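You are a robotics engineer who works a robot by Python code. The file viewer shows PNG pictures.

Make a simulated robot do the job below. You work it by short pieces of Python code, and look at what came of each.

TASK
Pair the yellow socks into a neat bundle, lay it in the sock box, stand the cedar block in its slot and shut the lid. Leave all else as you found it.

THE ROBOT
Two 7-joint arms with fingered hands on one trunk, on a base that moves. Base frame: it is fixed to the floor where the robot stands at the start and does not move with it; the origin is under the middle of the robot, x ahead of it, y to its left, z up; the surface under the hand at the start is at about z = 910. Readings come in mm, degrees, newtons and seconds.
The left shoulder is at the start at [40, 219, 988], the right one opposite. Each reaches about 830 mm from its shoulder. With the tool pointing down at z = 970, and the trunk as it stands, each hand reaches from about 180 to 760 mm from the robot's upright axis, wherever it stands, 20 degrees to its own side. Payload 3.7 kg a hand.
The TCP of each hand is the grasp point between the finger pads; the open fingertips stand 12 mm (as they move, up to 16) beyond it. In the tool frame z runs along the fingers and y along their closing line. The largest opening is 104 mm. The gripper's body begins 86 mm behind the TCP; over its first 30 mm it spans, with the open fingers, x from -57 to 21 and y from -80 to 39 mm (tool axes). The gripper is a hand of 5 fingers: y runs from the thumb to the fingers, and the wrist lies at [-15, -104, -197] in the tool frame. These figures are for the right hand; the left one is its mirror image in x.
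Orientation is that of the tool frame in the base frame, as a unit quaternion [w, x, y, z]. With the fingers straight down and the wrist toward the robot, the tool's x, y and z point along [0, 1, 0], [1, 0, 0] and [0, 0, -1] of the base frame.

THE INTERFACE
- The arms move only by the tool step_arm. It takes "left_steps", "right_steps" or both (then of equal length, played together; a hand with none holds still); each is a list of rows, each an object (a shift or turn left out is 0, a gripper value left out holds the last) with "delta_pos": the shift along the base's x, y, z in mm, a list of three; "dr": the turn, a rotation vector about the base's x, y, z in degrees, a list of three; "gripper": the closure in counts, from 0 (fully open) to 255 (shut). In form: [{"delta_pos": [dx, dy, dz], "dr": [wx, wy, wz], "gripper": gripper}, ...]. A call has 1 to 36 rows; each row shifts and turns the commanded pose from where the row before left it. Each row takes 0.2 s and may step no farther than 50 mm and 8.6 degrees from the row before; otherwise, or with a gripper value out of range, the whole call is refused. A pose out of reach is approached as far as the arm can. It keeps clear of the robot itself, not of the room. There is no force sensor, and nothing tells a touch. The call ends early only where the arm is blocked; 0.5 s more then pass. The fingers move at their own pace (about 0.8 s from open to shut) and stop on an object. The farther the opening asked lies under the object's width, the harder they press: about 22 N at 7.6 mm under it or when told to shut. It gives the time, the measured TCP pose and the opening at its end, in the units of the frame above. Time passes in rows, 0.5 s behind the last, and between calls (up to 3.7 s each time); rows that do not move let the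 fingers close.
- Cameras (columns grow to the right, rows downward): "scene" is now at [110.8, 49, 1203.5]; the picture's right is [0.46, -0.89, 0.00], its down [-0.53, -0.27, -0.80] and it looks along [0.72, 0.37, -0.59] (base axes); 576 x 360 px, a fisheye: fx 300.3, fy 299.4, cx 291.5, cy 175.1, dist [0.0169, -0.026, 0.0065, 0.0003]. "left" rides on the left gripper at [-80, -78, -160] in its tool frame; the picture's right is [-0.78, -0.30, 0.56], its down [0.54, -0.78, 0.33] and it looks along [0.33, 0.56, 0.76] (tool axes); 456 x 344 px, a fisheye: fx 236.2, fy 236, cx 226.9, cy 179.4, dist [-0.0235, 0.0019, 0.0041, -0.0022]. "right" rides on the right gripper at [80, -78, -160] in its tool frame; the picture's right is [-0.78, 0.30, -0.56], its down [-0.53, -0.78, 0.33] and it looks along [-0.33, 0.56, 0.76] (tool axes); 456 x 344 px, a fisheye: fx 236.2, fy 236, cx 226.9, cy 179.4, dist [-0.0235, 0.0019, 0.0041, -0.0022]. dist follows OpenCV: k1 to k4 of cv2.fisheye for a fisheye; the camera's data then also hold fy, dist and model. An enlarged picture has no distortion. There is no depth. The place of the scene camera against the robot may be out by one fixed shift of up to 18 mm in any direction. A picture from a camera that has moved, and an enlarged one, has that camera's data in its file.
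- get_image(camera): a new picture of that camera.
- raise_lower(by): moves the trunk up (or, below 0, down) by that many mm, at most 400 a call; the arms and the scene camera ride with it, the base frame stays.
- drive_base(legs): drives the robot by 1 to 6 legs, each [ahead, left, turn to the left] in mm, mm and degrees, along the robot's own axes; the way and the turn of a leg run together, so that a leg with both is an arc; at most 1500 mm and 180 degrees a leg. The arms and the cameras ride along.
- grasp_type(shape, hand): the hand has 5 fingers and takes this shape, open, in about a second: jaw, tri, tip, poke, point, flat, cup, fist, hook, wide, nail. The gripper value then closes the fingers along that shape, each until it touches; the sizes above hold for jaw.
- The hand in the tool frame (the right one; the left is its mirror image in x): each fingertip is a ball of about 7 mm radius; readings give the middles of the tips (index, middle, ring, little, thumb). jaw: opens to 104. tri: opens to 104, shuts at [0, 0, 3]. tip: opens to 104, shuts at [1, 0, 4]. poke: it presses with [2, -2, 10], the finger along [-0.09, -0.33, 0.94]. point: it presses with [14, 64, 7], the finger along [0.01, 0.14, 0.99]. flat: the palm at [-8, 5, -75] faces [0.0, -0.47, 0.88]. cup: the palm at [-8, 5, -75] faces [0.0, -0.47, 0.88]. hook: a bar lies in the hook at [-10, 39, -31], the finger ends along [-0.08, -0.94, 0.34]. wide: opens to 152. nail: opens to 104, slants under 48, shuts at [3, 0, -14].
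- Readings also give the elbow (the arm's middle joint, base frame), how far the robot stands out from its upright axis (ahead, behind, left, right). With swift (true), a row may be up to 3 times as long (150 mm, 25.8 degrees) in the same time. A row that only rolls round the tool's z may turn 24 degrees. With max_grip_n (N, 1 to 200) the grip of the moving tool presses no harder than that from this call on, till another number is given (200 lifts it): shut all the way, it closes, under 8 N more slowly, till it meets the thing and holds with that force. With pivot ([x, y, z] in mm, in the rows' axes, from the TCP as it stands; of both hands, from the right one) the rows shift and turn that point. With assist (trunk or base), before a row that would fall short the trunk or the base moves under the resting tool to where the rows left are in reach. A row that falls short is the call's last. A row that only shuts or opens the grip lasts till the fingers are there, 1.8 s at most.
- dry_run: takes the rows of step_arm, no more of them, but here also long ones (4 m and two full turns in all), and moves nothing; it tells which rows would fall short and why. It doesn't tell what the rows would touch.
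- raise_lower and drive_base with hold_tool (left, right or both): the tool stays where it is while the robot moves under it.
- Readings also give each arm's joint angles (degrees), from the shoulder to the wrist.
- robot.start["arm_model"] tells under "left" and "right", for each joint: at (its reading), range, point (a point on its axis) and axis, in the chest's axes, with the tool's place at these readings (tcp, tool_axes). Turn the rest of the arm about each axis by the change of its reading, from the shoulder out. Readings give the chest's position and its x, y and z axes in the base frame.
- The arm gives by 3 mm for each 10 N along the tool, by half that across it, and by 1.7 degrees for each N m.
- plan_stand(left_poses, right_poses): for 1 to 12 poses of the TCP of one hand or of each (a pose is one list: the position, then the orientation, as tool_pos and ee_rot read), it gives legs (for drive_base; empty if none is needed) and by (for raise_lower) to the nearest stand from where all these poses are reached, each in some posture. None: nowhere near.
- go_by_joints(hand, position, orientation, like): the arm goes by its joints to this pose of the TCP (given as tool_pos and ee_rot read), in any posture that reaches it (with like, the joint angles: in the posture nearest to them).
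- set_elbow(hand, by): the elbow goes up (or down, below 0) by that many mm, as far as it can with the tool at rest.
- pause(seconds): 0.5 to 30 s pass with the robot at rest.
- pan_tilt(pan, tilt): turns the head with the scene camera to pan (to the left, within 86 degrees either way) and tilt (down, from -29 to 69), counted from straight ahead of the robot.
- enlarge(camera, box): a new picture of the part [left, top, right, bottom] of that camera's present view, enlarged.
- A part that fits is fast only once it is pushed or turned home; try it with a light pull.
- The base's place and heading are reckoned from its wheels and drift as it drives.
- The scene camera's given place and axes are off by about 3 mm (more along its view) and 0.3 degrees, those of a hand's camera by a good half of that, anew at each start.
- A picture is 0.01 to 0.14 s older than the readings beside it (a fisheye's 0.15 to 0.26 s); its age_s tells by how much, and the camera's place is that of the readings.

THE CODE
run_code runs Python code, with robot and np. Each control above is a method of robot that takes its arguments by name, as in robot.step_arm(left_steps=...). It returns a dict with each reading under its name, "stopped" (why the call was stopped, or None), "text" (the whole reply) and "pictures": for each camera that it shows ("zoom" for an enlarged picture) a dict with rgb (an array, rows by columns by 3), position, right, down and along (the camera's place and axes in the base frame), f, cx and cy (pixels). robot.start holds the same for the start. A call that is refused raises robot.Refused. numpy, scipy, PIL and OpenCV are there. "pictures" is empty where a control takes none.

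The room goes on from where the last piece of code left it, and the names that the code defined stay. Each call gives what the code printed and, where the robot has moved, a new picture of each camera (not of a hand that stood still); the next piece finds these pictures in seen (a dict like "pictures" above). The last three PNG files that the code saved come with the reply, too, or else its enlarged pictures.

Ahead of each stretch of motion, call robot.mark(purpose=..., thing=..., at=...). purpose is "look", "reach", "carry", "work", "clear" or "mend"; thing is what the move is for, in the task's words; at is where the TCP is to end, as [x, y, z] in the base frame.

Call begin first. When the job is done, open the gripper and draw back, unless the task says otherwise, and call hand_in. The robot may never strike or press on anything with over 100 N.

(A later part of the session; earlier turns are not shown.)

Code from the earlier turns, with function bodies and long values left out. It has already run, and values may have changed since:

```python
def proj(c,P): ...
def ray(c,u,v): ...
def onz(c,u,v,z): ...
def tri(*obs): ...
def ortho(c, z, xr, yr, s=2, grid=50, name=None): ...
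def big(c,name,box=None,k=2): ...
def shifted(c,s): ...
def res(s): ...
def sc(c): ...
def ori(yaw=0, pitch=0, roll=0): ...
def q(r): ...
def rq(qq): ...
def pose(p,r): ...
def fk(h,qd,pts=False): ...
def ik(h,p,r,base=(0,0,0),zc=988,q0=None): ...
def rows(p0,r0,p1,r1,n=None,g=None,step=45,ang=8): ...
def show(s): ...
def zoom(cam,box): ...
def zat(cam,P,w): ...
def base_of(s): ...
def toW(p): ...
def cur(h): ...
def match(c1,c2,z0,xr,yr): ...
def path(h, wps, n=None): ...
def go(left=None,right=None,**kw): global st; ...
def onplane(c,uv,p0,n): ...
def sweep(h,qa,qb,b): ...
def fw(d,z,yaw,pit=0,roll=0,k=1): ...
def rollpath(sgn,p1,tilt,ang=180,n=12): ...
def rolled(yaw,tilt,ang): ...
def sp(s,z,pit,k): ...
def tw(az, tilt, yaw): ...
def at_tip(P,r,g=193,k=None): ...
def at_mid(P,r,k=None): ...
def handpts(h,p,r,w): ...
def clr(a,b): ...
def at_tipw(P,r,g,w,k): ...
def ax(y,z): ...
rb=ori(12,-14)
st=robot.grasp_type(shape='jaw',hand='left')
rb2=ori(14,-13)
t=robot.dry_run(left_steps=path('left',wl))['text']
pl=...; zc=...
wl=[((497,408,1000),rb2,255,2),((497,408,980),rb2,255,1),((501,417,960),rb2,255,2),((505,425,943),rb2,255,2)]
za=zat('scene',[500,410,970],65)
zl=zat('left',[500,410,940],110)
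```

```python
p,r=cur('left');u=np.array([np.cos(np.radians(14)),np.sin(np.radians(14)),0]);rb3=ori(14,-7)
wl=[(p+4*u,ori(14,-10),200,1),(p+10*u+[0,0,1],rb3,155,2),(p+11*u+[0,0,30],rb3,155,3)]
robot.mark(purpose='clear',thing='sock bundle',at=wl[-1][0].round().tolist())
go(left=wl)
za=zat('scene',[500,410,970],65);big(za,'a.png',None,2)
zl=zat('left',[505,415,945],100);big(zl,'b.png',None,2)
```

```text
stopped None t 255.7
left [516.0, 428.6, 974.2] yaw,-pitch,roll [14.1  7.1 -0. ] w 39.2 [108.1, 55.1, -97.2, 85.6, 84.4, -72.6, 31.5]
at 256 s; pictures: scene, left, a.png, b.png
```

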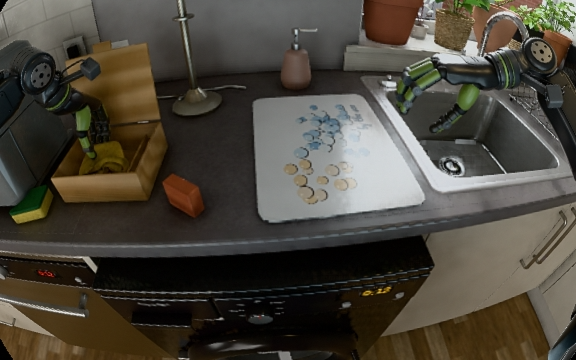

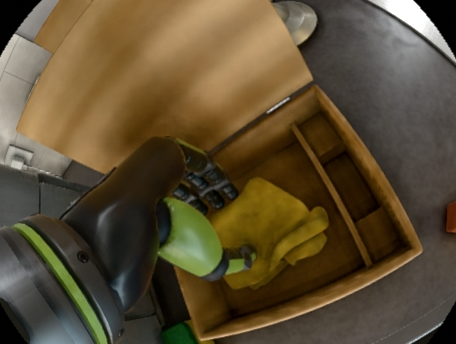

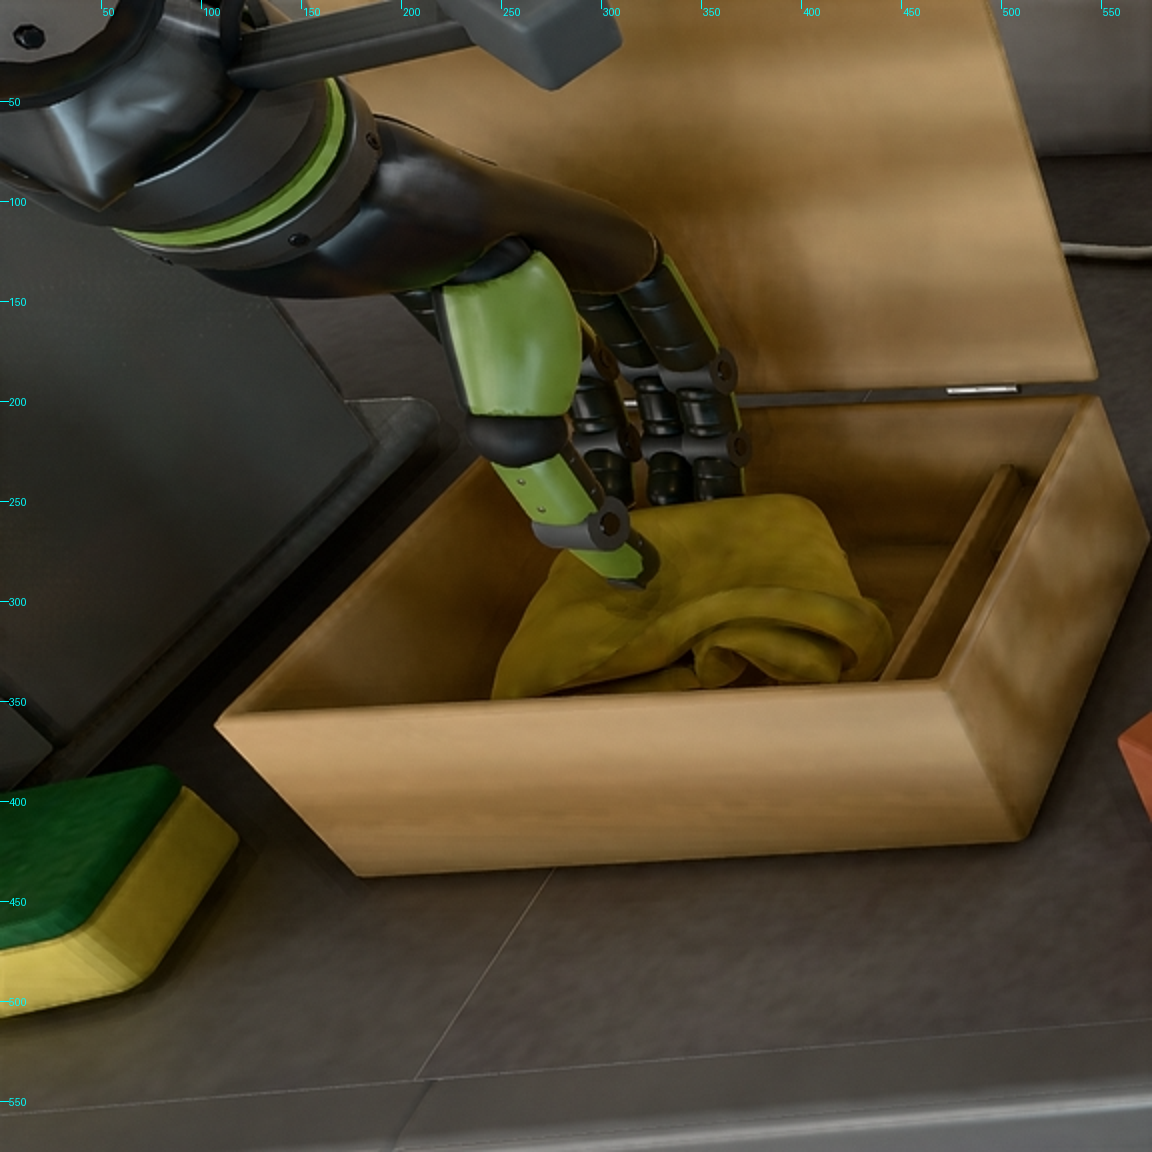

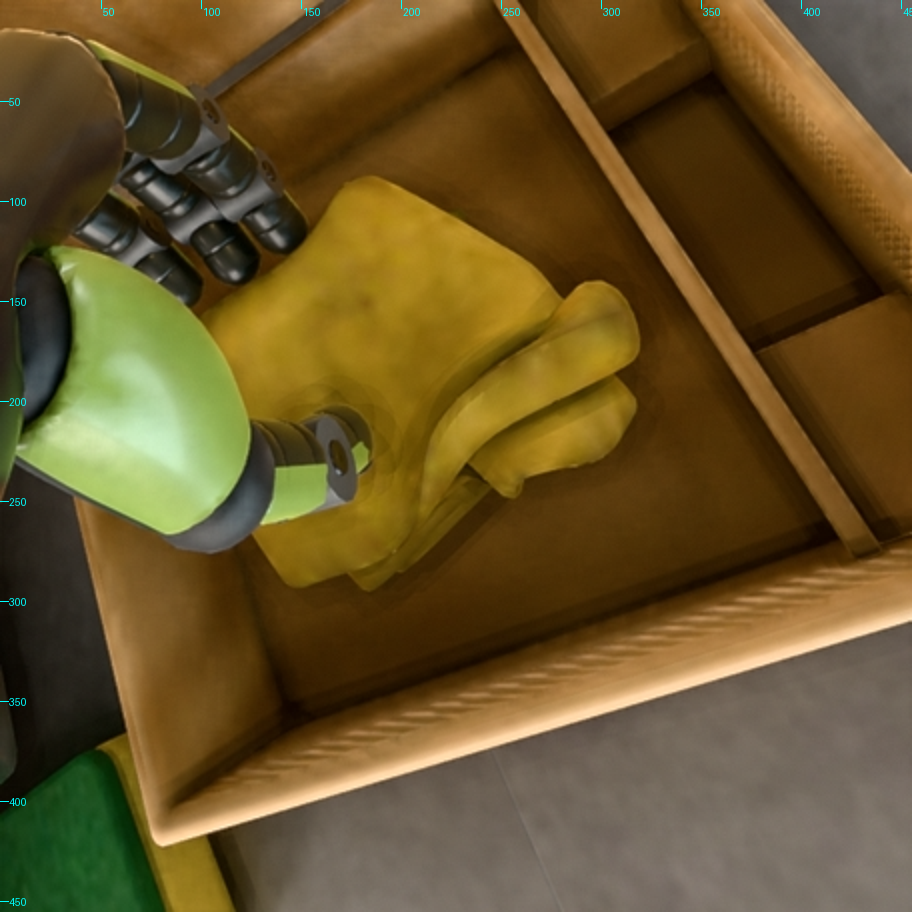

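```python
p,r=cur('left')
wl=[(p-4*u+[0,0,40],rb3,155,2),((485,380,1065),ori(2,-3),140,3)]
robot.mark(purpose='reach',thing='cedar block',at=[452,211,950])
go(left=wl)
za=zat('scene',[500,400,960],70);big(za,'a.png',None,2)
zl=zat('left',[515,400,945],85);big(zl,'b.png',None,2)
pl=robot.get_image(camera='left')['pictures']['left'];big(pl,'c.png',None,2.5)
```

```text
stopped None t 257.8
left [486.2, 379.8, 1064.9] yaw,-pitch,roll [2.1 2.8 0.3] w 45.8 [116.5, 56.7, -91.6, 92.6, 91.2, -78.6, 25.0]
at 258 s; pictures: scene, left, a.png, b.png, c.png
```

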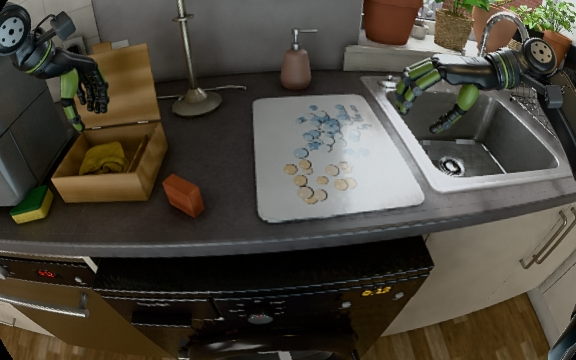

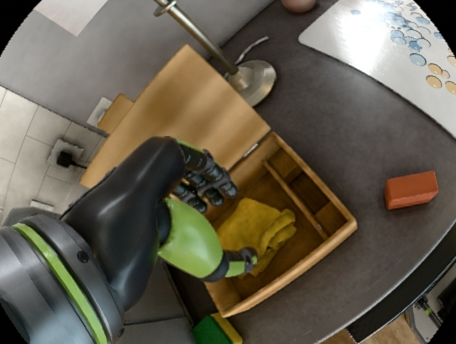

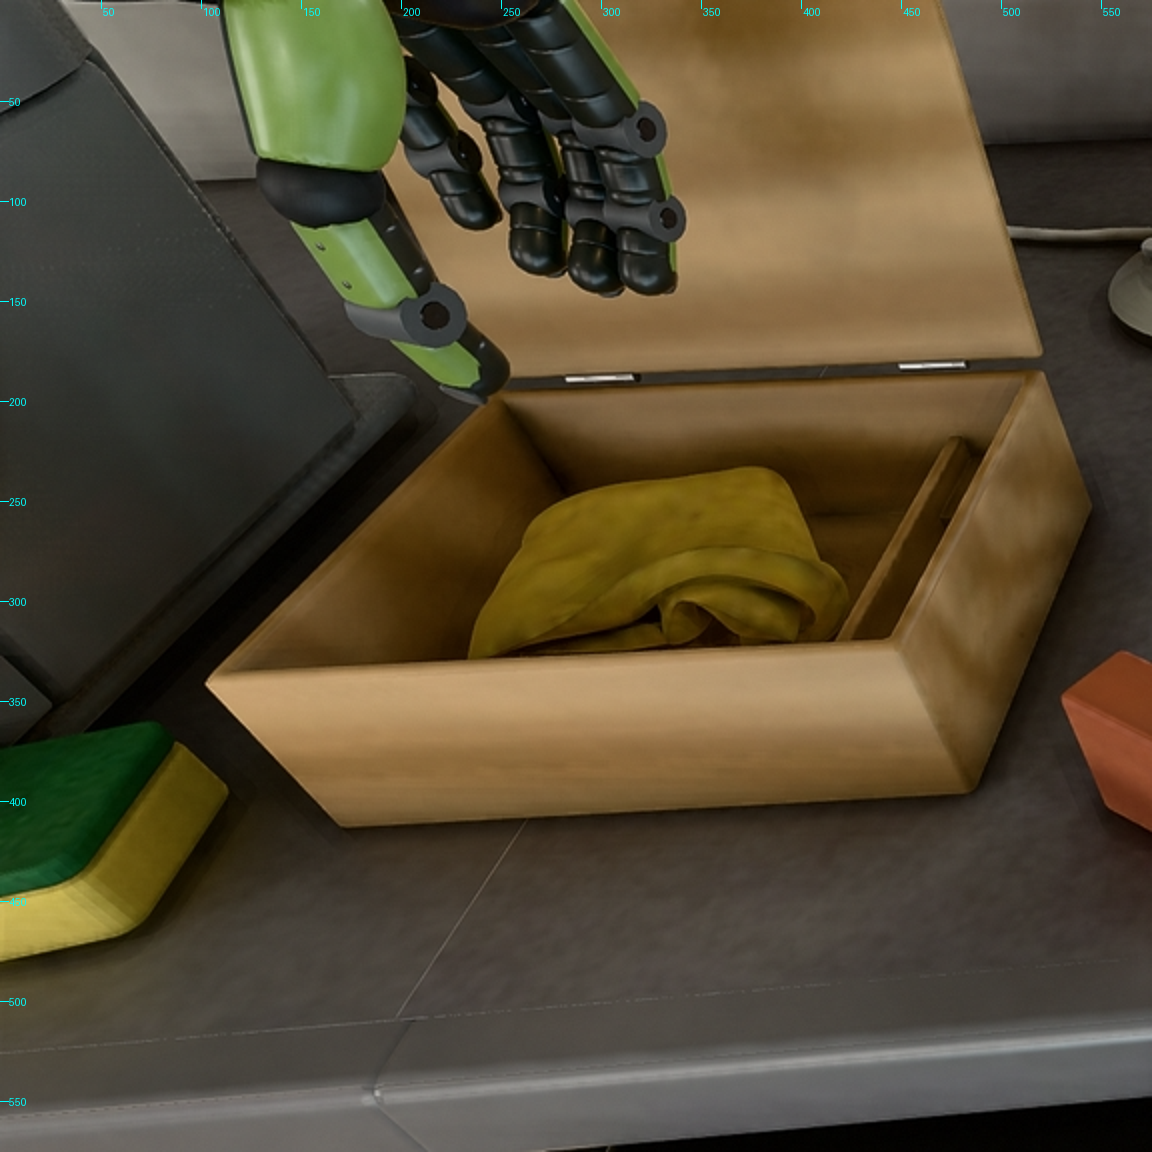

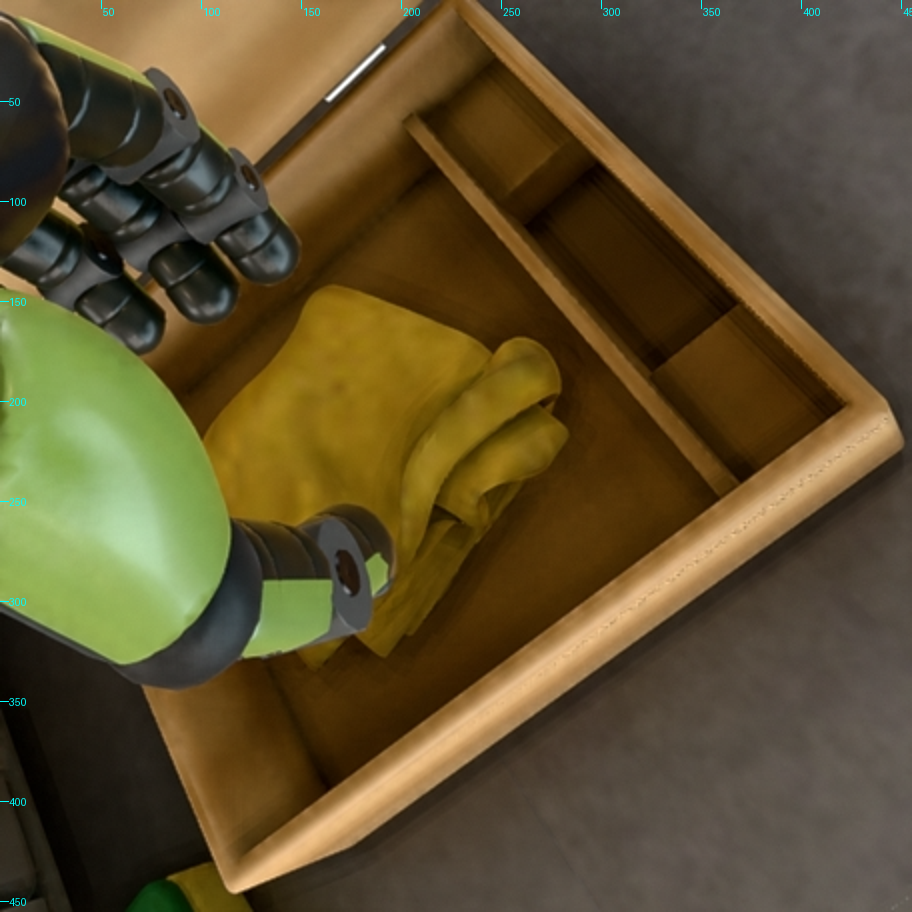

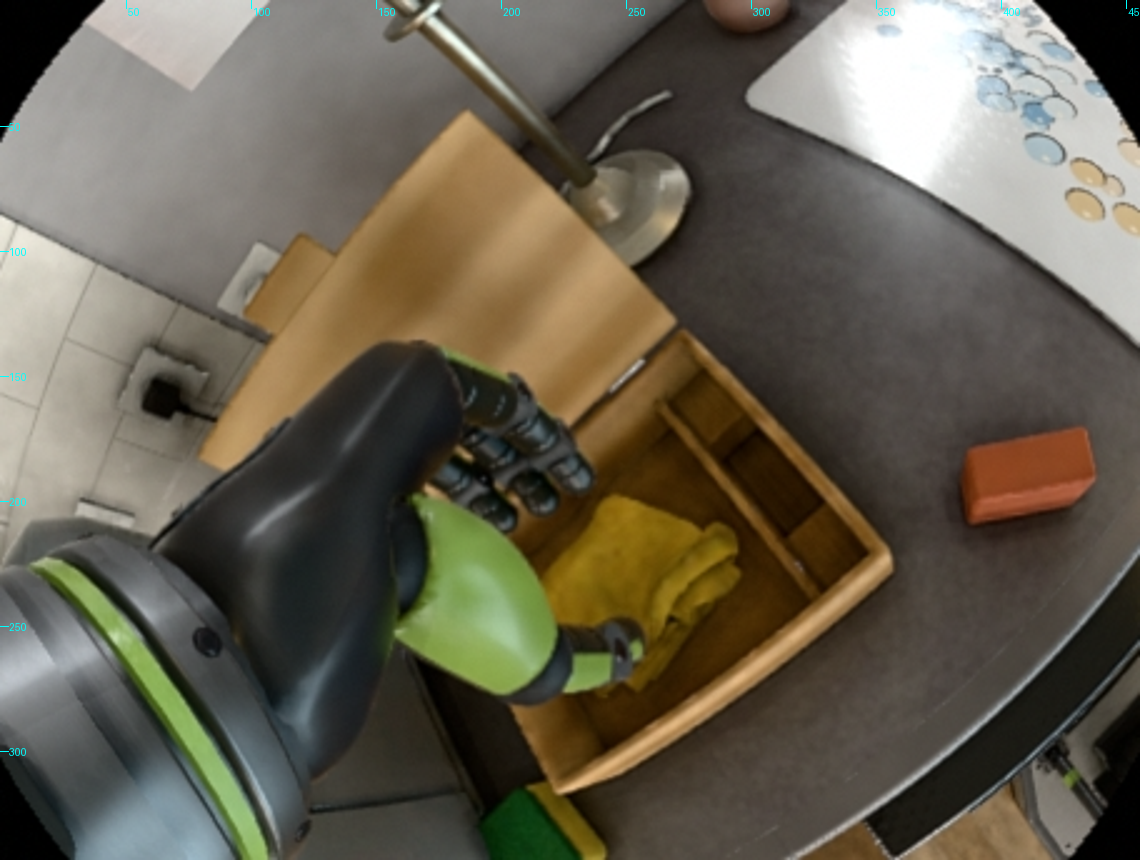

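```python
print('bulge',tri((sc(za),365,273),(zl,228,190)),'far corner',tri((sc(za),380,234),(zl,165,143)))
zs_box=za
zl_slot=zat('left',[530,325,950],62);big(zl_slot,'a.png',None,2.5)
zl_blk=zat('left',[452,211,945],38);big(zl_blk,'b.png',None,2)
zs_blk=zat('scene',[452,211,940],30);big(zs_blk,'c.png',None,1.5)
zr_blk=zat('right',[452,211,940],25)
```

```text
bulge (array([501.1, 379.4, 968.9]), [4.7, 4.7]) far corner (array([546.4, 403.2, 965.7]), [3.1, 3.1])
at 258 s; pictures: a.png, b.png, c.png
```

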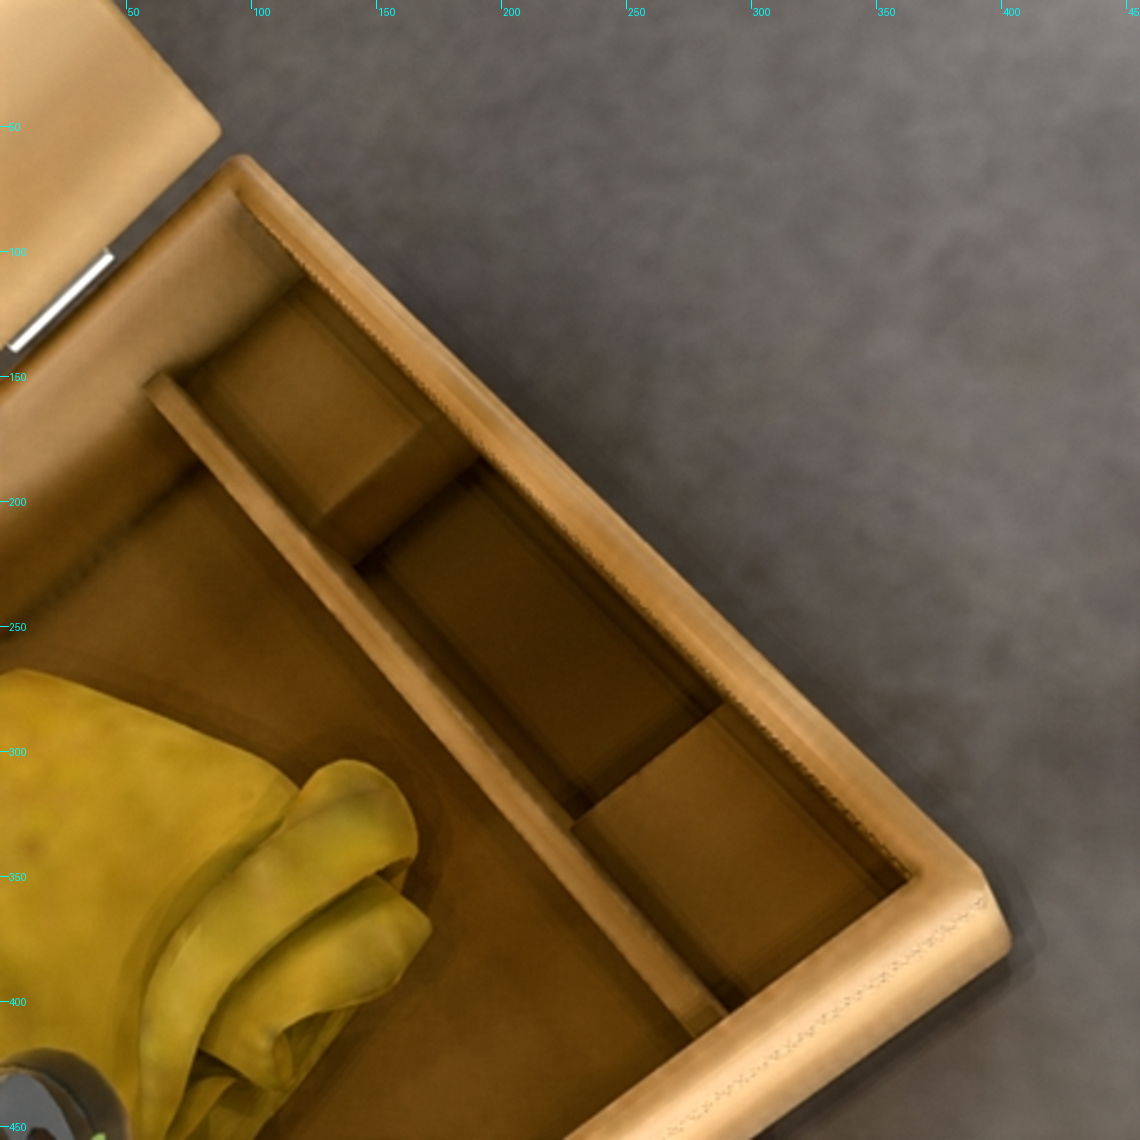

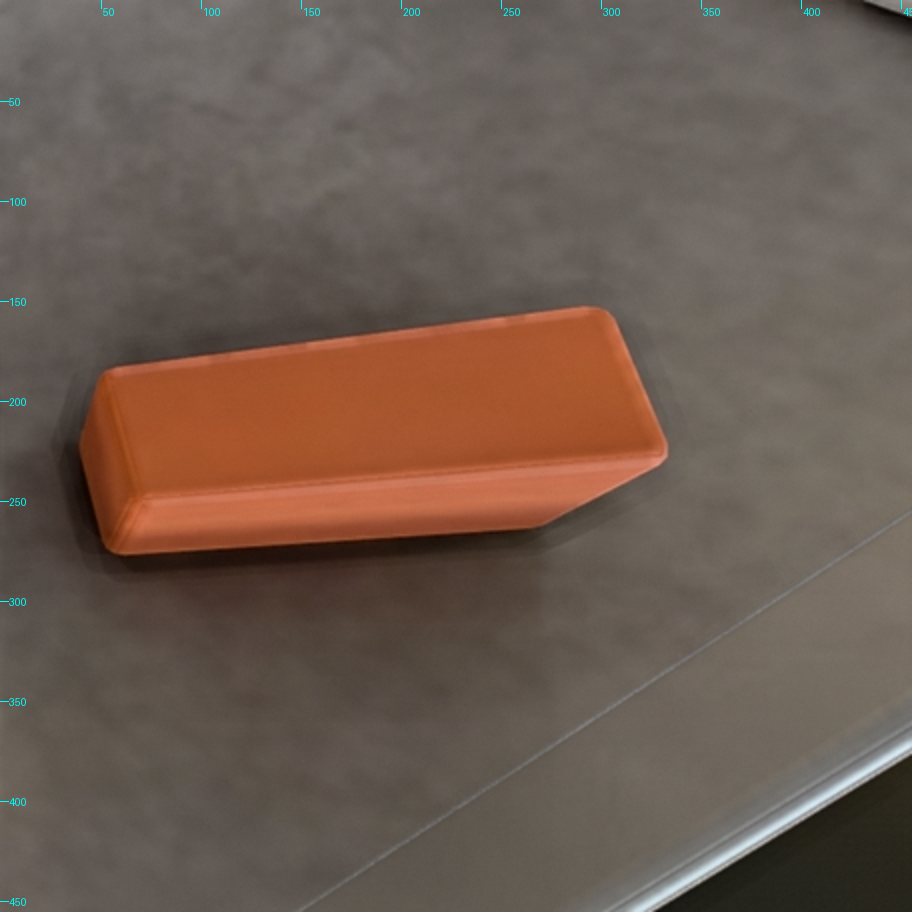

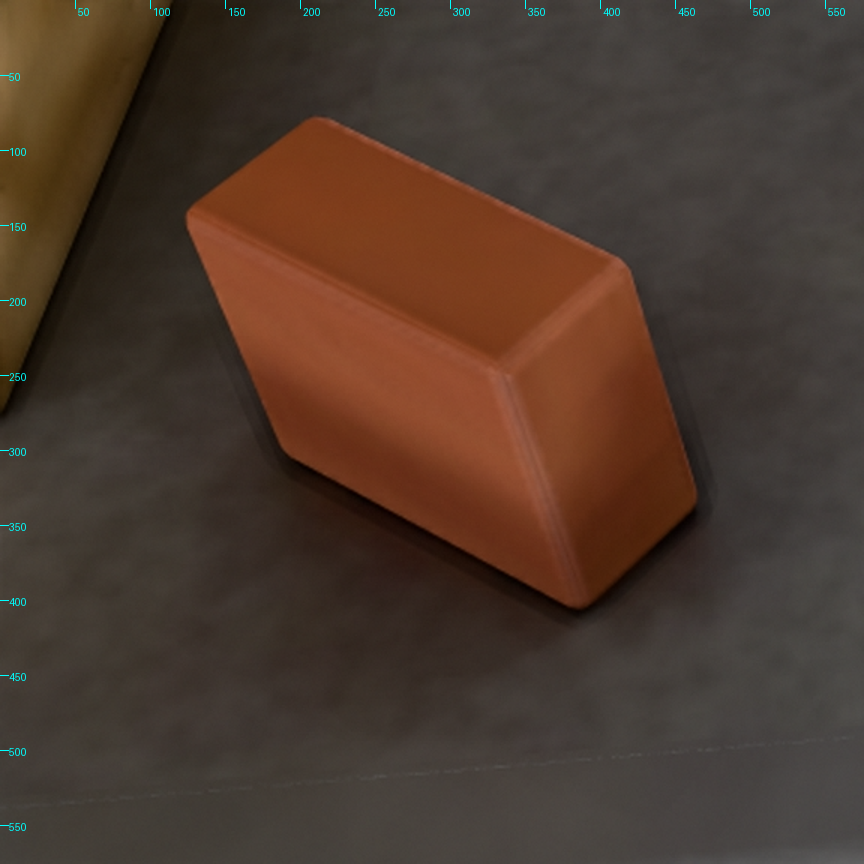

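```python
from scipy.optimize import least_squares
def blk(x,a,b,t):
    cx,cy,yw,L,W,H,z0=x[:7];c,s=np.cos(np.radians(yw)),np.sin(np.radians(yw))
    return np.array([cx+a*L/2*c+b*W/2*s,cy+a*L/2*s-b*W/2*c,z0+t*H])   # a=+1 left end, b=+1 far side
obsL=[((1,1,1),(50,184)),((-1,1,1),(303,152)),((-1,-1,1),(335,229)),((1,-1,1),(67,252)),((1,-1,0),(55,278)),((-1,-1,0),(270,264)),((1,1,0),(39,222))]
obsS=[((1,-1,1),(123,142)),((1,1,1),(212,76)),((-1,1,1),(419,174)),((-1,-1,1),(335,246)),((1,-1,0),(190,303)),((-1,-1,0),(388,408)),((-1,1,0),(466,335))]
cS=sc(zs_blk)
def f(x):
    r=[]
    for k,uv in obsL:r+=list(proj(zl_blk,blk(x,*k))-uv)
    for k,uv in obsS:r+=list(proj(cS,blk(x,*k)+x[7:10])-uv)
    return np.array(r+[(x[6]-911)*2]+list(x[7:10]*0.7))
s=least_squares(f,[452,211,67,60,24,52,911,0,0,0]);print(s.x.round(1),np.abs(s.fun).max().round(1));XB=s.x
# box frame from the left camera
for n,(u_,v_,z_) in dict(BRo=(97,60,977),FRo=(393,347,977),BRi=(93,76,977),FRi=(366,350,977),divB_in=(65,149,953),divF_in=(291,406,953),divB_out=(58,156,953),divF_out=(277,415,953),stopF_l=(228,331,944),stopF_r=(289,281,944),stopB_l=(124,210,944),stopB_r=(170,169,944),flB_l=(142,227,920),flB_r=(192,185,920)).items():
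    print(n,onz(zl_slot,u_,v_,z_).round(1))
print('FR',tri((sc(zs_box),450,322),(zl_slot,393,347)),'BR',tri((sc(zs_box),522,186),(zl_slot,97,60)),'div',tri((sc(zs_box),479,219),(zl_slot,61,152)))
```

```text
[ 4.549e+02  2.129e+02  6.810e+01  6.090e+01  2.430e+01  5.030e+01
  9.112e+02 -5.000e-01  1.700e+00 -1.800e+00] 2.0
BRo [605.7 324.9 977. ]
FRo [456.7 291.3 977. ]
BRi [600.  329.5 977. ]
FRi [459. 298. 977.]
divB_in [592.1 358.9 953. ]
divF_in [456.  327.9 953. ]
divB_out [590.9 363.2 953. ]
divF_out [455.1 333.4 953. ]
stopF_l [489.9 335.5 944. ]
stopF_r [496.6 307.5 944. ]
stopB_l [555.3 349.5 944. ]
stopB_r [561.  324.4 944. ]
flB_l [554.7 350.1 920. ]
flB_r [560.4 321.8 920. ]
FR (array([455.7, 292.3, 974.9]), [1.8, 1.8]) BR (array([605.9, 325.6, 975.3]), [1.0, 1.0]) div (array([592.6, 362.1, 950.7]), [0.7, 0.7])
at 258 s; pictures: none, as the robot has not moved
```

```python
B,ZC=base_of(st);q0=st['left_joint angles']
for roll in (0,-10,-20):
  for pit in (0,):
    print(roll,pit,ik('left',(455,213,952),ori(68,pit,roll),B,ZC,[115,30,-105,95,85,-85,90]),ik('left',(455,213,1045),ori(68,pit,roll),B,ZC,[115,30,-105,95,85,-85,90]),ik('left',(526,328,962),ori(12.7,pit,roll),B,ZC,q0))
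robot.mark(purpose='reach',thing='cedar block',at=[455,213,954])
st=robot.grasp_type(shape='tip',hand='left');print(st['left_fingertips'],st['left_grip_width'])
```

```text
0 0 (array([ 119.,   24., -110.,  109.,   86., -100.,  132.]), 0.0) (array([ 129.,   23., -106.,  103.,   94., -105.,  123.]), 0.0) (array([106.,  51., -96., 101.,  72., -70.,  52.]), 0.0)
-10 0 (array([ 117.,   29., -108.,  117.,   78.,  -98.,  141.]), 0.0) (array([ 129.,   29., -104.,  111.,   89., -101.,  131.]), 0.0) (array([104.,  55., -95., 100.,  79., -62.,  51.]), 0.0)
-20 0 (array([ 114.,   34., -105.,  125.,   69.,  -97.,  148.]), 0.0) (array([ 127.,   34., -101.,  119.,   82.,  -98.,  139.]), 0.0) (array([101.,  59., -94.,  99.,  86., -55.,  48.]), 0.0)
[[-0.9, 58.5, 1.8], [7.7, -4.3, -45.5], [25.4, -6.2, -51.6], [36.7, -8.1, -58.9], [0.1, -59.0, 0.5]] 96.6
at 259 s; pictures: scene, left
```

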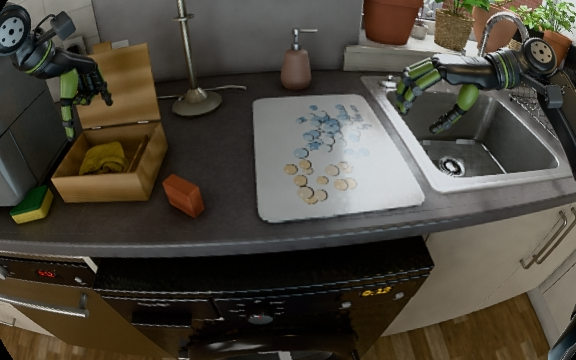

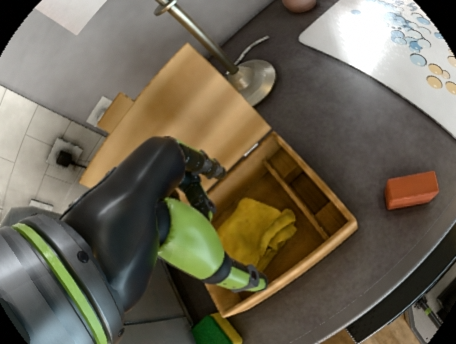

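```python
rk=ori(68.1,0,-10)
wl=[((468,280,1045),ori(40,0,-6),45,5),((455,213,1000),rk,45,4),((455,213,985),rk,45,1)]
t=robot.dry_run(left_steps=path('left',wl))['text'];print(t)
m=max(np.linalg.norm(o['dr']) for o in path('left',wl));print(m)
if 'every row' in t and m<8.55:
    robot.mark(purpose='reach',thing='cedar block',at=[455,213,952])
    go(left=wl);print(st['left_fingertips'])
    zl=zat('left',[455,213,955],90);big(zl,'a.png',None,2)
    za=zat('scene',[455,213,960],50);big(za,'b.png',None,1.5)
    for k,_ in obsL: print(k,proj(zl,blk(XB,*k)).round())
```

```text
every row is in reach
left fingertips at the last pose, as now bent (base frame): [[477.0, 268.0, 983.0], [437.0, 216.0, 1030.0], [420.0, 220.0, 1035.0], [407.0, 224.0, 1040.0], [432.0, 158.0, 984.0]]
7.7233994867805285
stopped None t 261.4
left [455.0, 214.2, 984.1] yaw,-pitch,roll [ 68.   -0.1 -10.3] w 86.2 [120.4, 29.7, -104.5, 116.1, 81.8, -100.4, 137.7]
[[0.2, 50.6, 3.7], [8.3, -4.4, -47.2], [24.6, -7.2, -54.8], [36.0, -8.5, -62.0], [0.1, -51.3, 4.0]]
(1, 1, 1) [211. 122.]
(-1, 1, 1) [263. 247.]
(-1, -1, 1) [209. 271.]
(1, -1, 1) [167. 145.]
(1, -1, 0) [205. 173.]
(-1, -1, 0) [246. 282.]
(1, 1, 0) [244. 155.]
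at 261 s; pictures: scene, left, a.png, b.png
```

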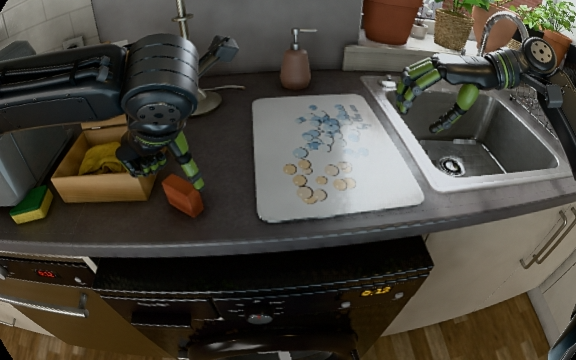

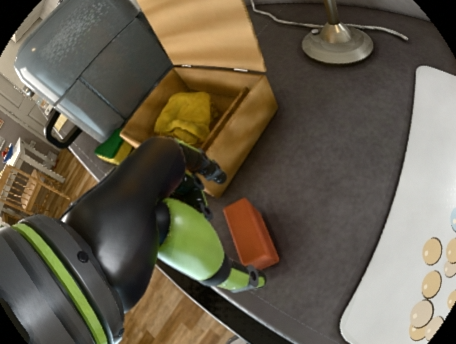

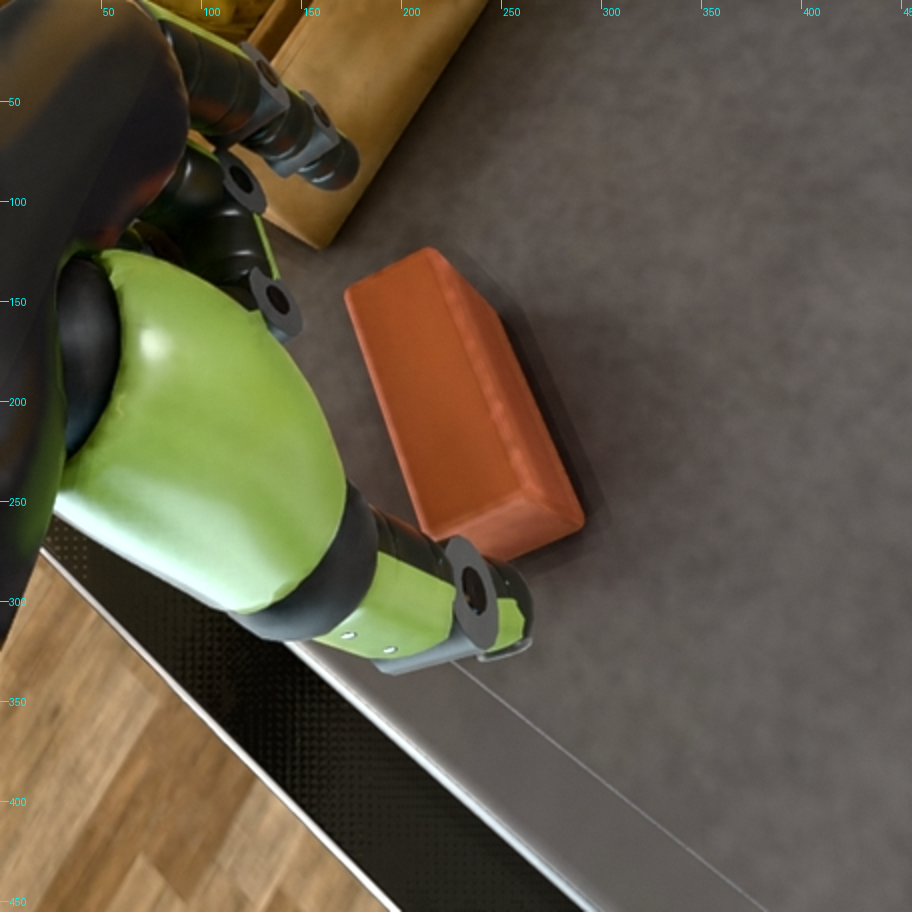

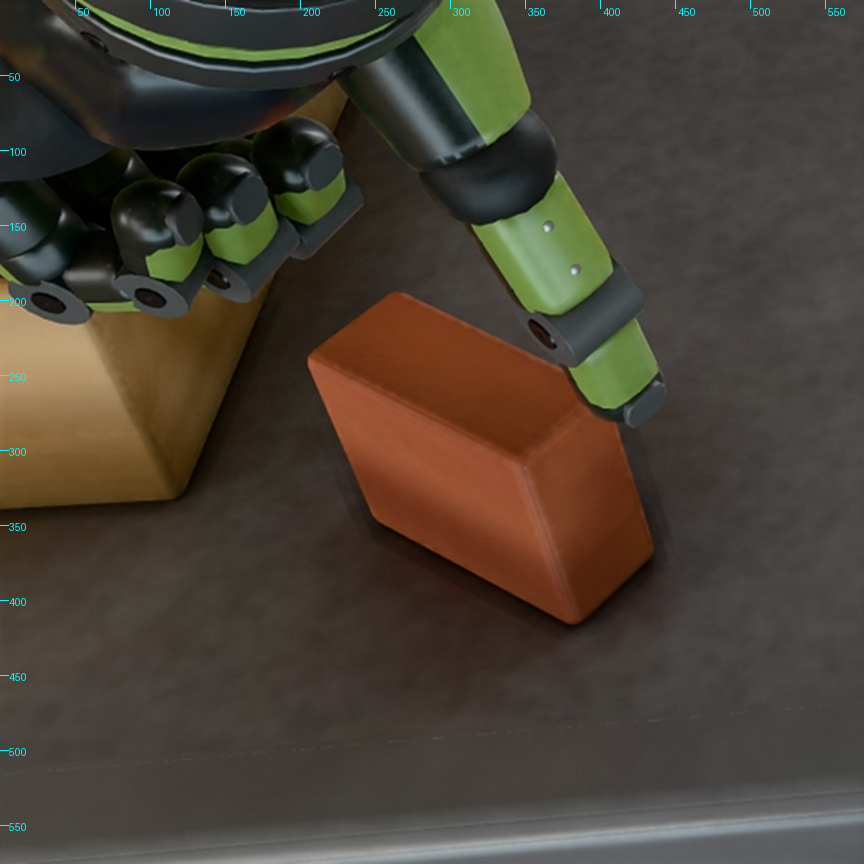

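```python
Pk=np.array([455.4,212.8,952.])
robot.mark(purpose='reach',thing='cedar block',at=Pk.tolist())
go(left=[(Pk+[0,0,12],rk,60,1),(Pk,rk,60,2),(Pk,rk,255,1)],max_grip_n=12)
print(st['left_fingertips'])
zl=zat('left',[455,213,945],90);big(zl,'a.png',None,2)
za=zat('scene',[455,213,950],50);big(za,'b.png',None,1.5)
pG,rG=cur('left')
```

```text
stopped None t 264.7
left [453.5, 210.7, 953.5] yaw,-pitch,roll [68.1  0.2 -9.6] w 57.3 [116.9, 29.1, -106.3, 117.3, 78.7, -99.2, 140.5]
[[0.8, 37.2, 4.0], [8.7, -2.8, -57.8], [25.1, -6.2, -64.8], [37.3, -6.2, -70.1], [0.0, -34.5, 3.8]]
at 265 s; pictures: scene, left, a.png, b.png
```

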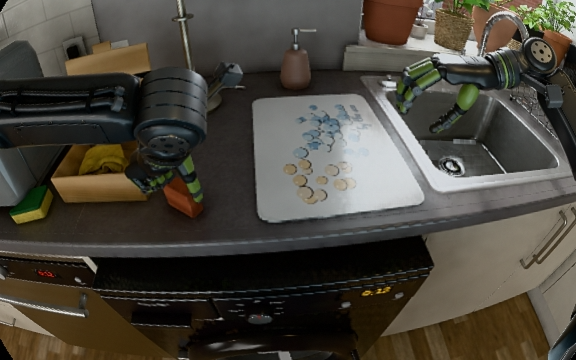

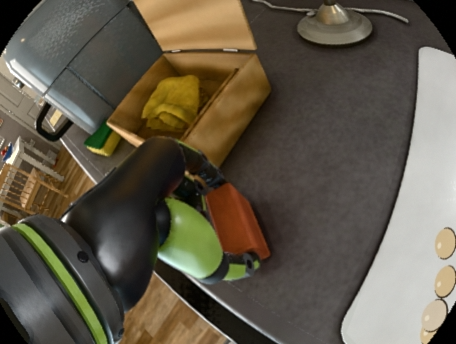

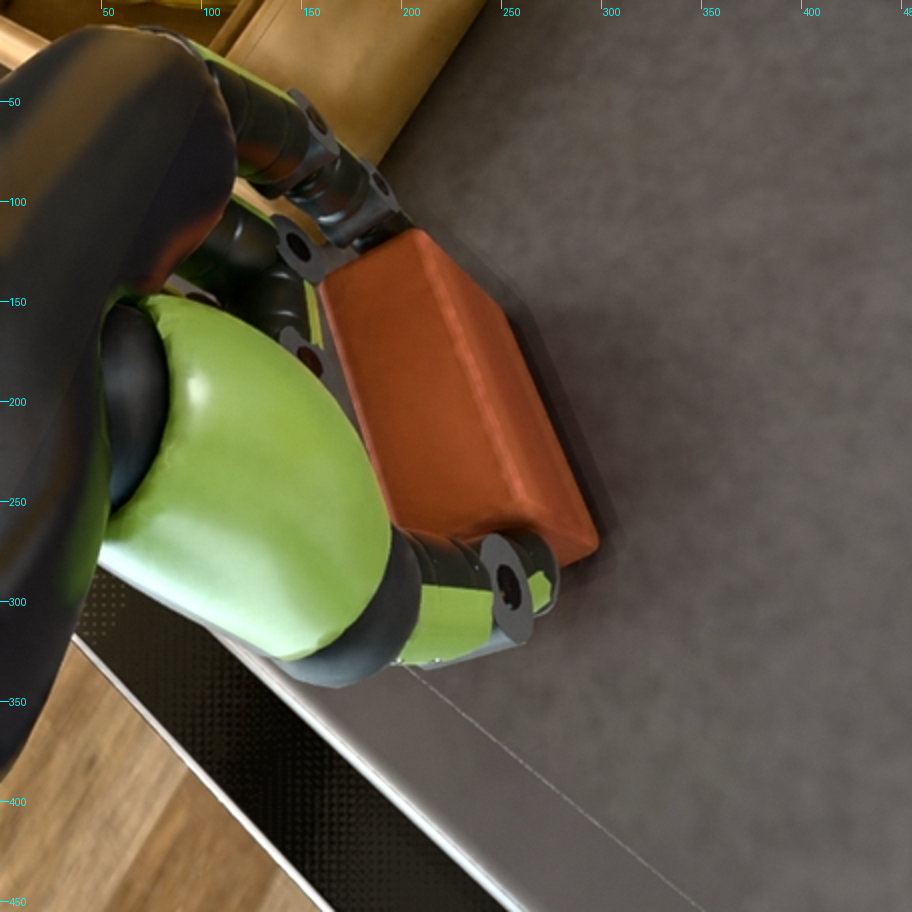

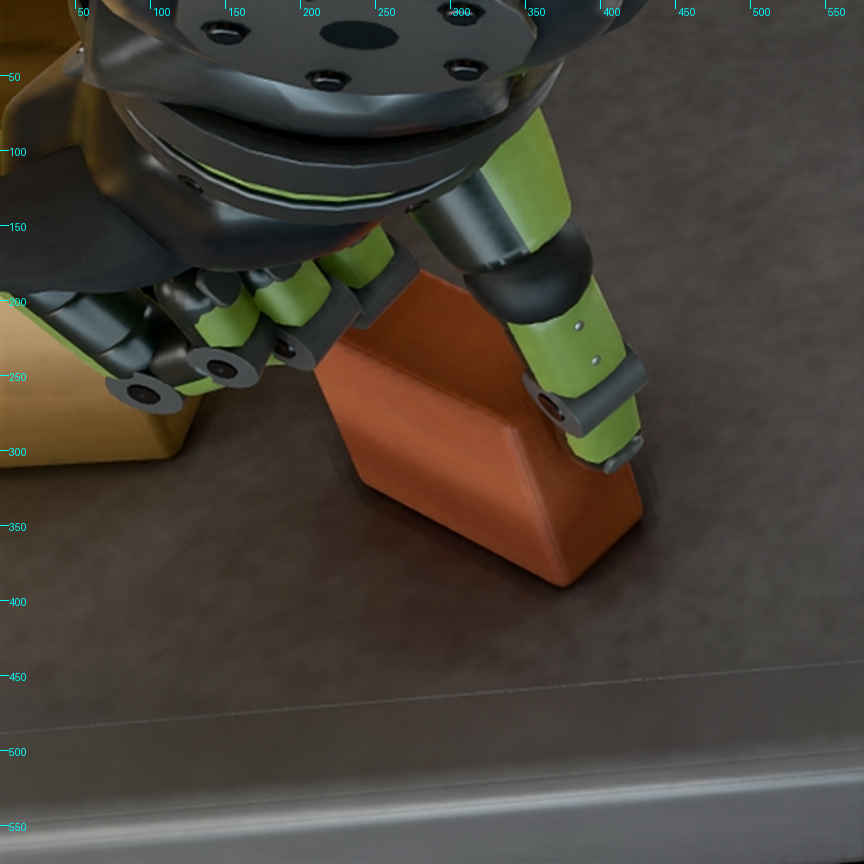

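```python
rs=ori(12.7,0,-10)
wl=[(pG+[0,0,18],rk,255,2),((462,224,1025),ori(58,0,-10),255,2),((505,295,1042),ori(28,0,-10),255,4),((525,327,1030),rs,255,3)]
t=robot.dry_run(left_steps=path('left',wl))['text'];print(t)
m=max(np.linalg.norm(o['dr']) for o in path('left',wl));print(m)
if 'every row' in t and m<8.55:
    robot.mark(purpose='carry',thing='cedar block',at=[526,328,962])
    go(left=wl);print(st['left_fingertips'])
    zl=zat('left',[526,328,985],95);big(zl,'a.png',None,2.5)
    za=zat('scene',[526,328,985],45);big(za,'b.png',None,2)
    zr=zat('right',[526,328,995],30);big(zr,'c.png',None,2)
```

```text
every row is in reach
left fingertips at the last pose, as now bent (base frame): [[562.0, 336.0, 1026.0], [519.0, 347.0, 1085.0], [512.0, 363.0, 1089.0], [509.0, 375.0, 1092.0], [492.0, 320.0, 1027.0]]
7.500000000000001
stopped None t 267.5
left [525.3, 328.4, 1027.7] yaw,-pitch,roll [ 12.9  -0.1 -10.2] w 0.1 [114.6, 53.3, -97.4, 96.5, 87.0, -67.0, 47.7]
[[-2.4, 4.0, 3.5], [8.9, -4.1, -48.2], [24.7, -7.6, -57.5], [36.2, -7.6, -63.3], [0.2, -4.7, 2.9]]
at 268 s; pictures: scene, left, a.png, b.png, c.png
```

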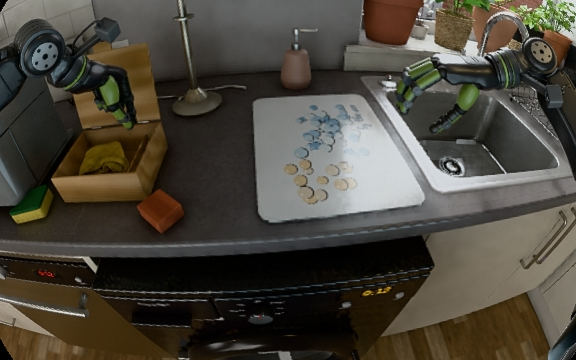

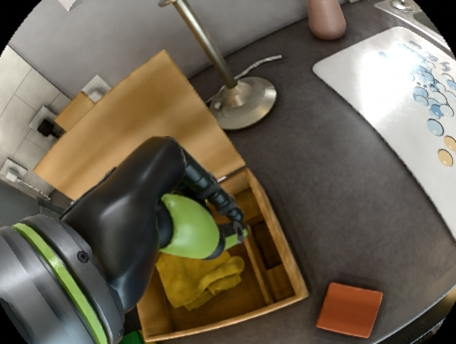

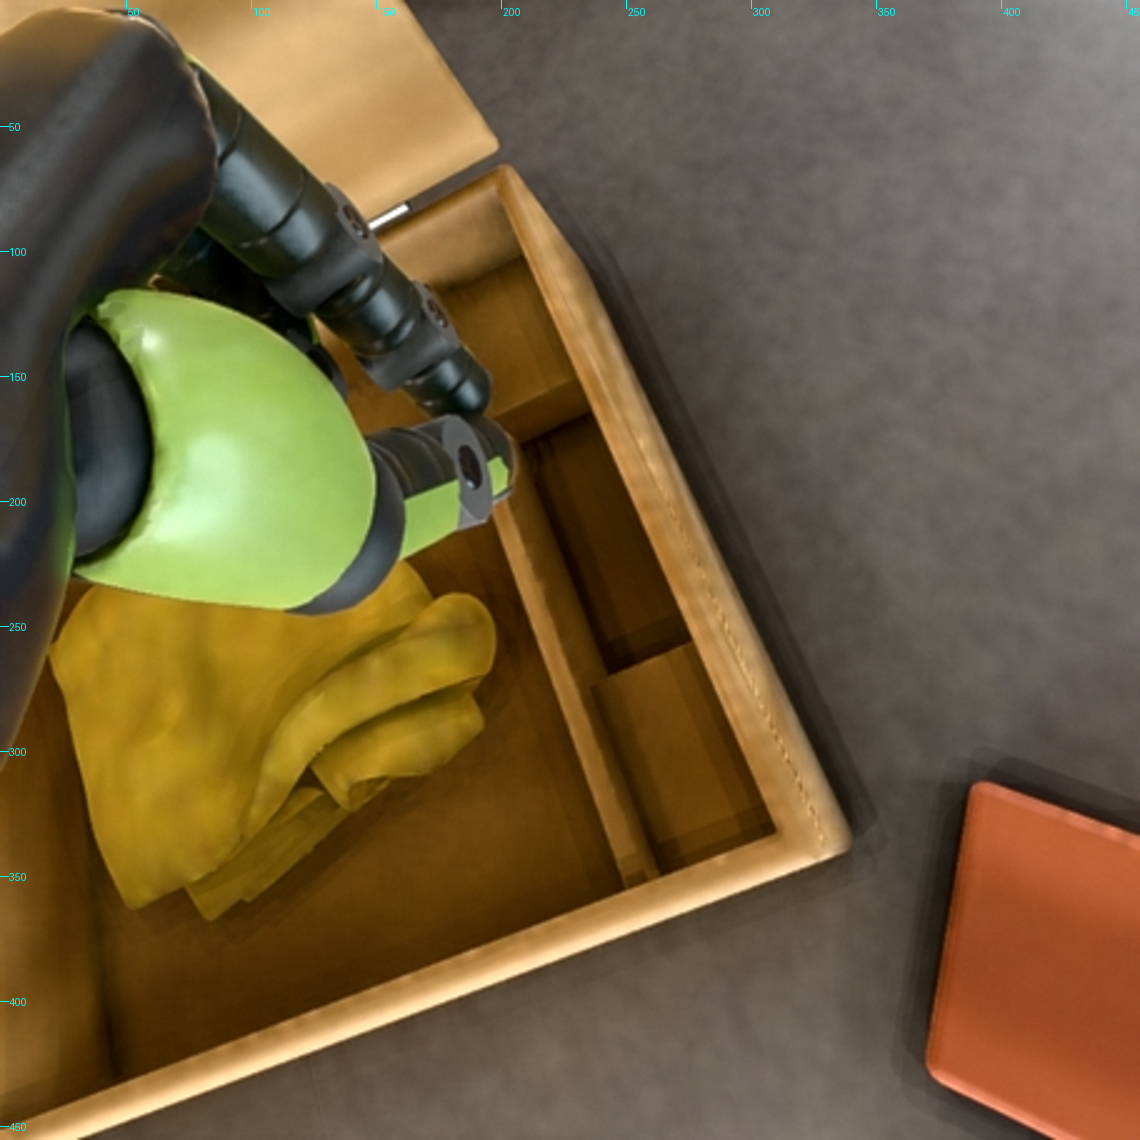

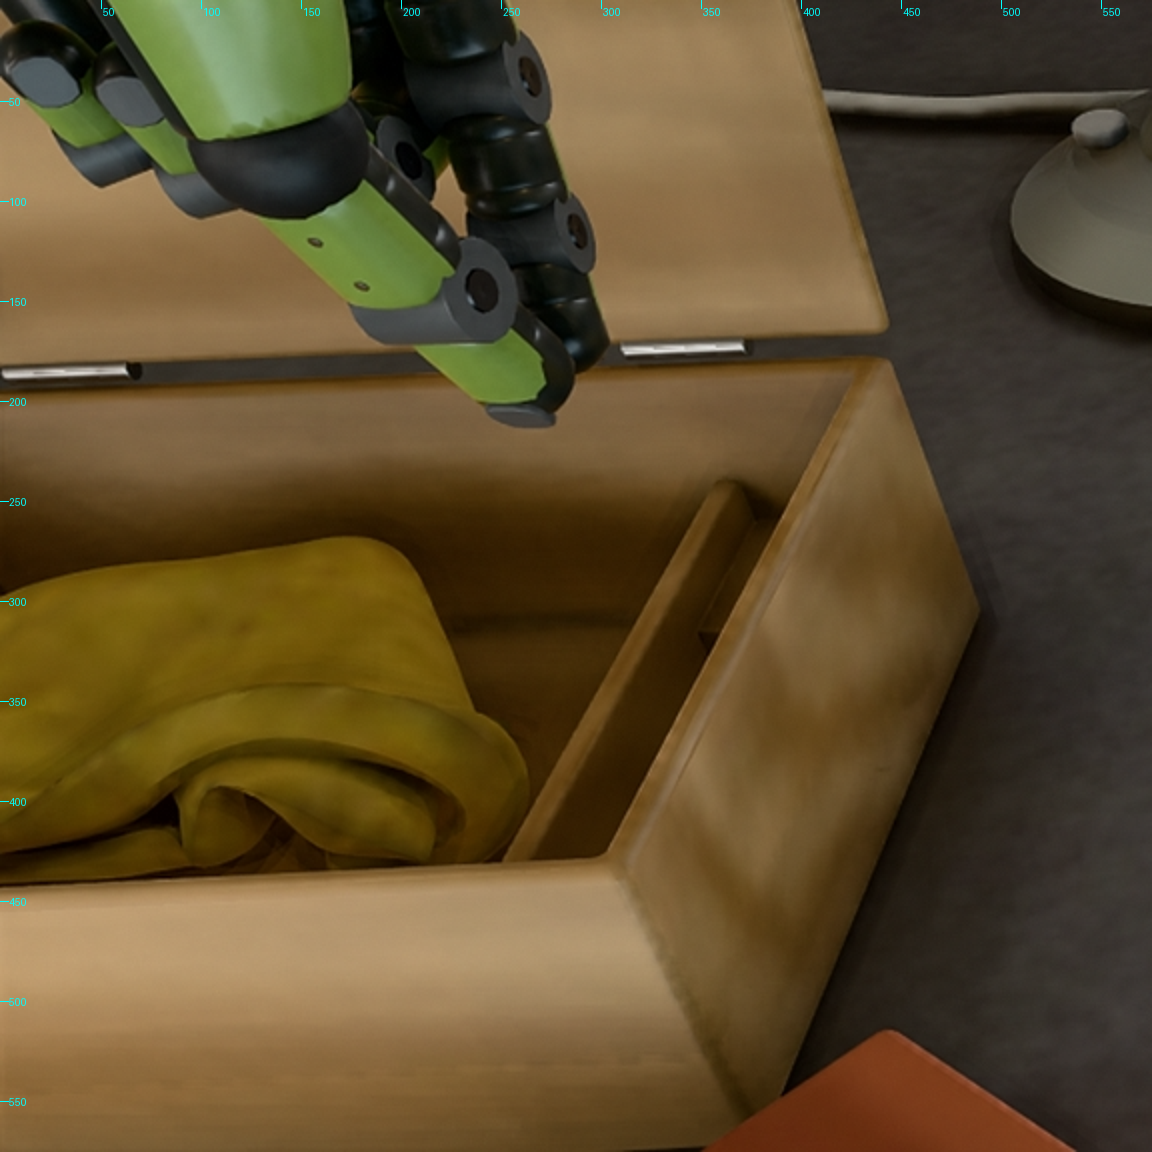

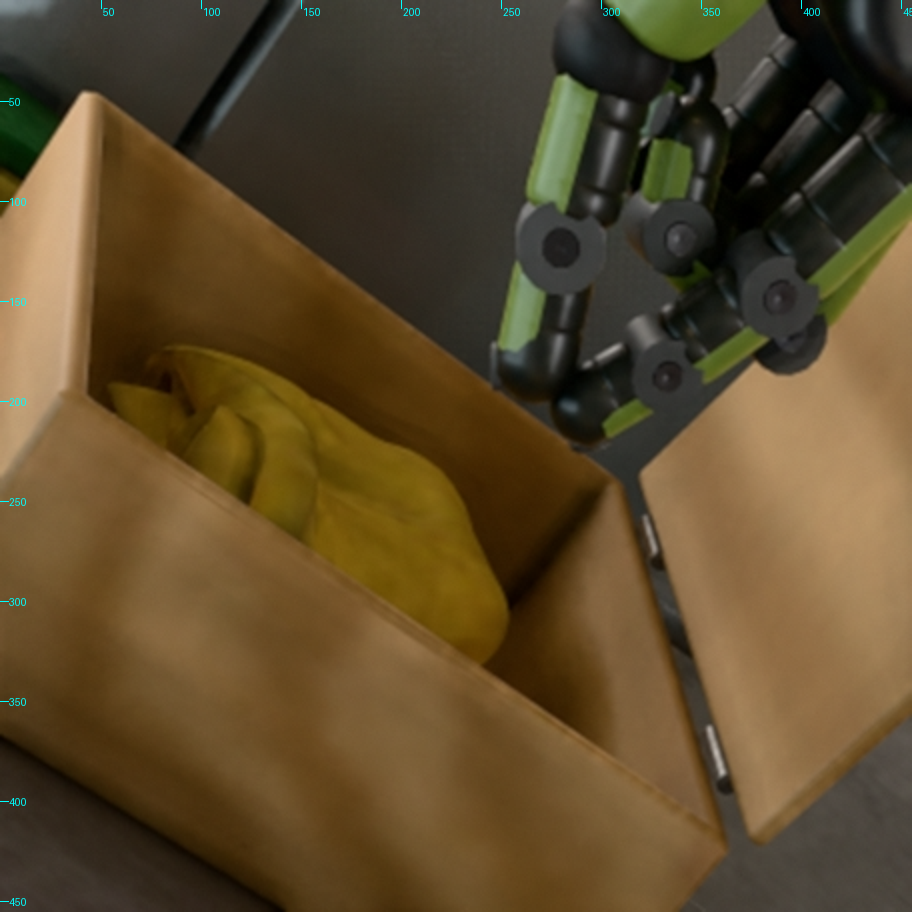

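```python
zl_slot2=zl
zl_b=zat('left',[425,245,925],45);big(zl_b,'a.png',None,2)
zs_b=zat('scene',[425,245,925],35);big(zs_b,'b.png',None,1.5)
pl=robot.get_image(camera='left')['pictures']['left'];ortho(pl,935,(340,560),(130,360),4,name='c.png');
```

```text
at 268 s; pictures: a.png, b.png, c.png
```

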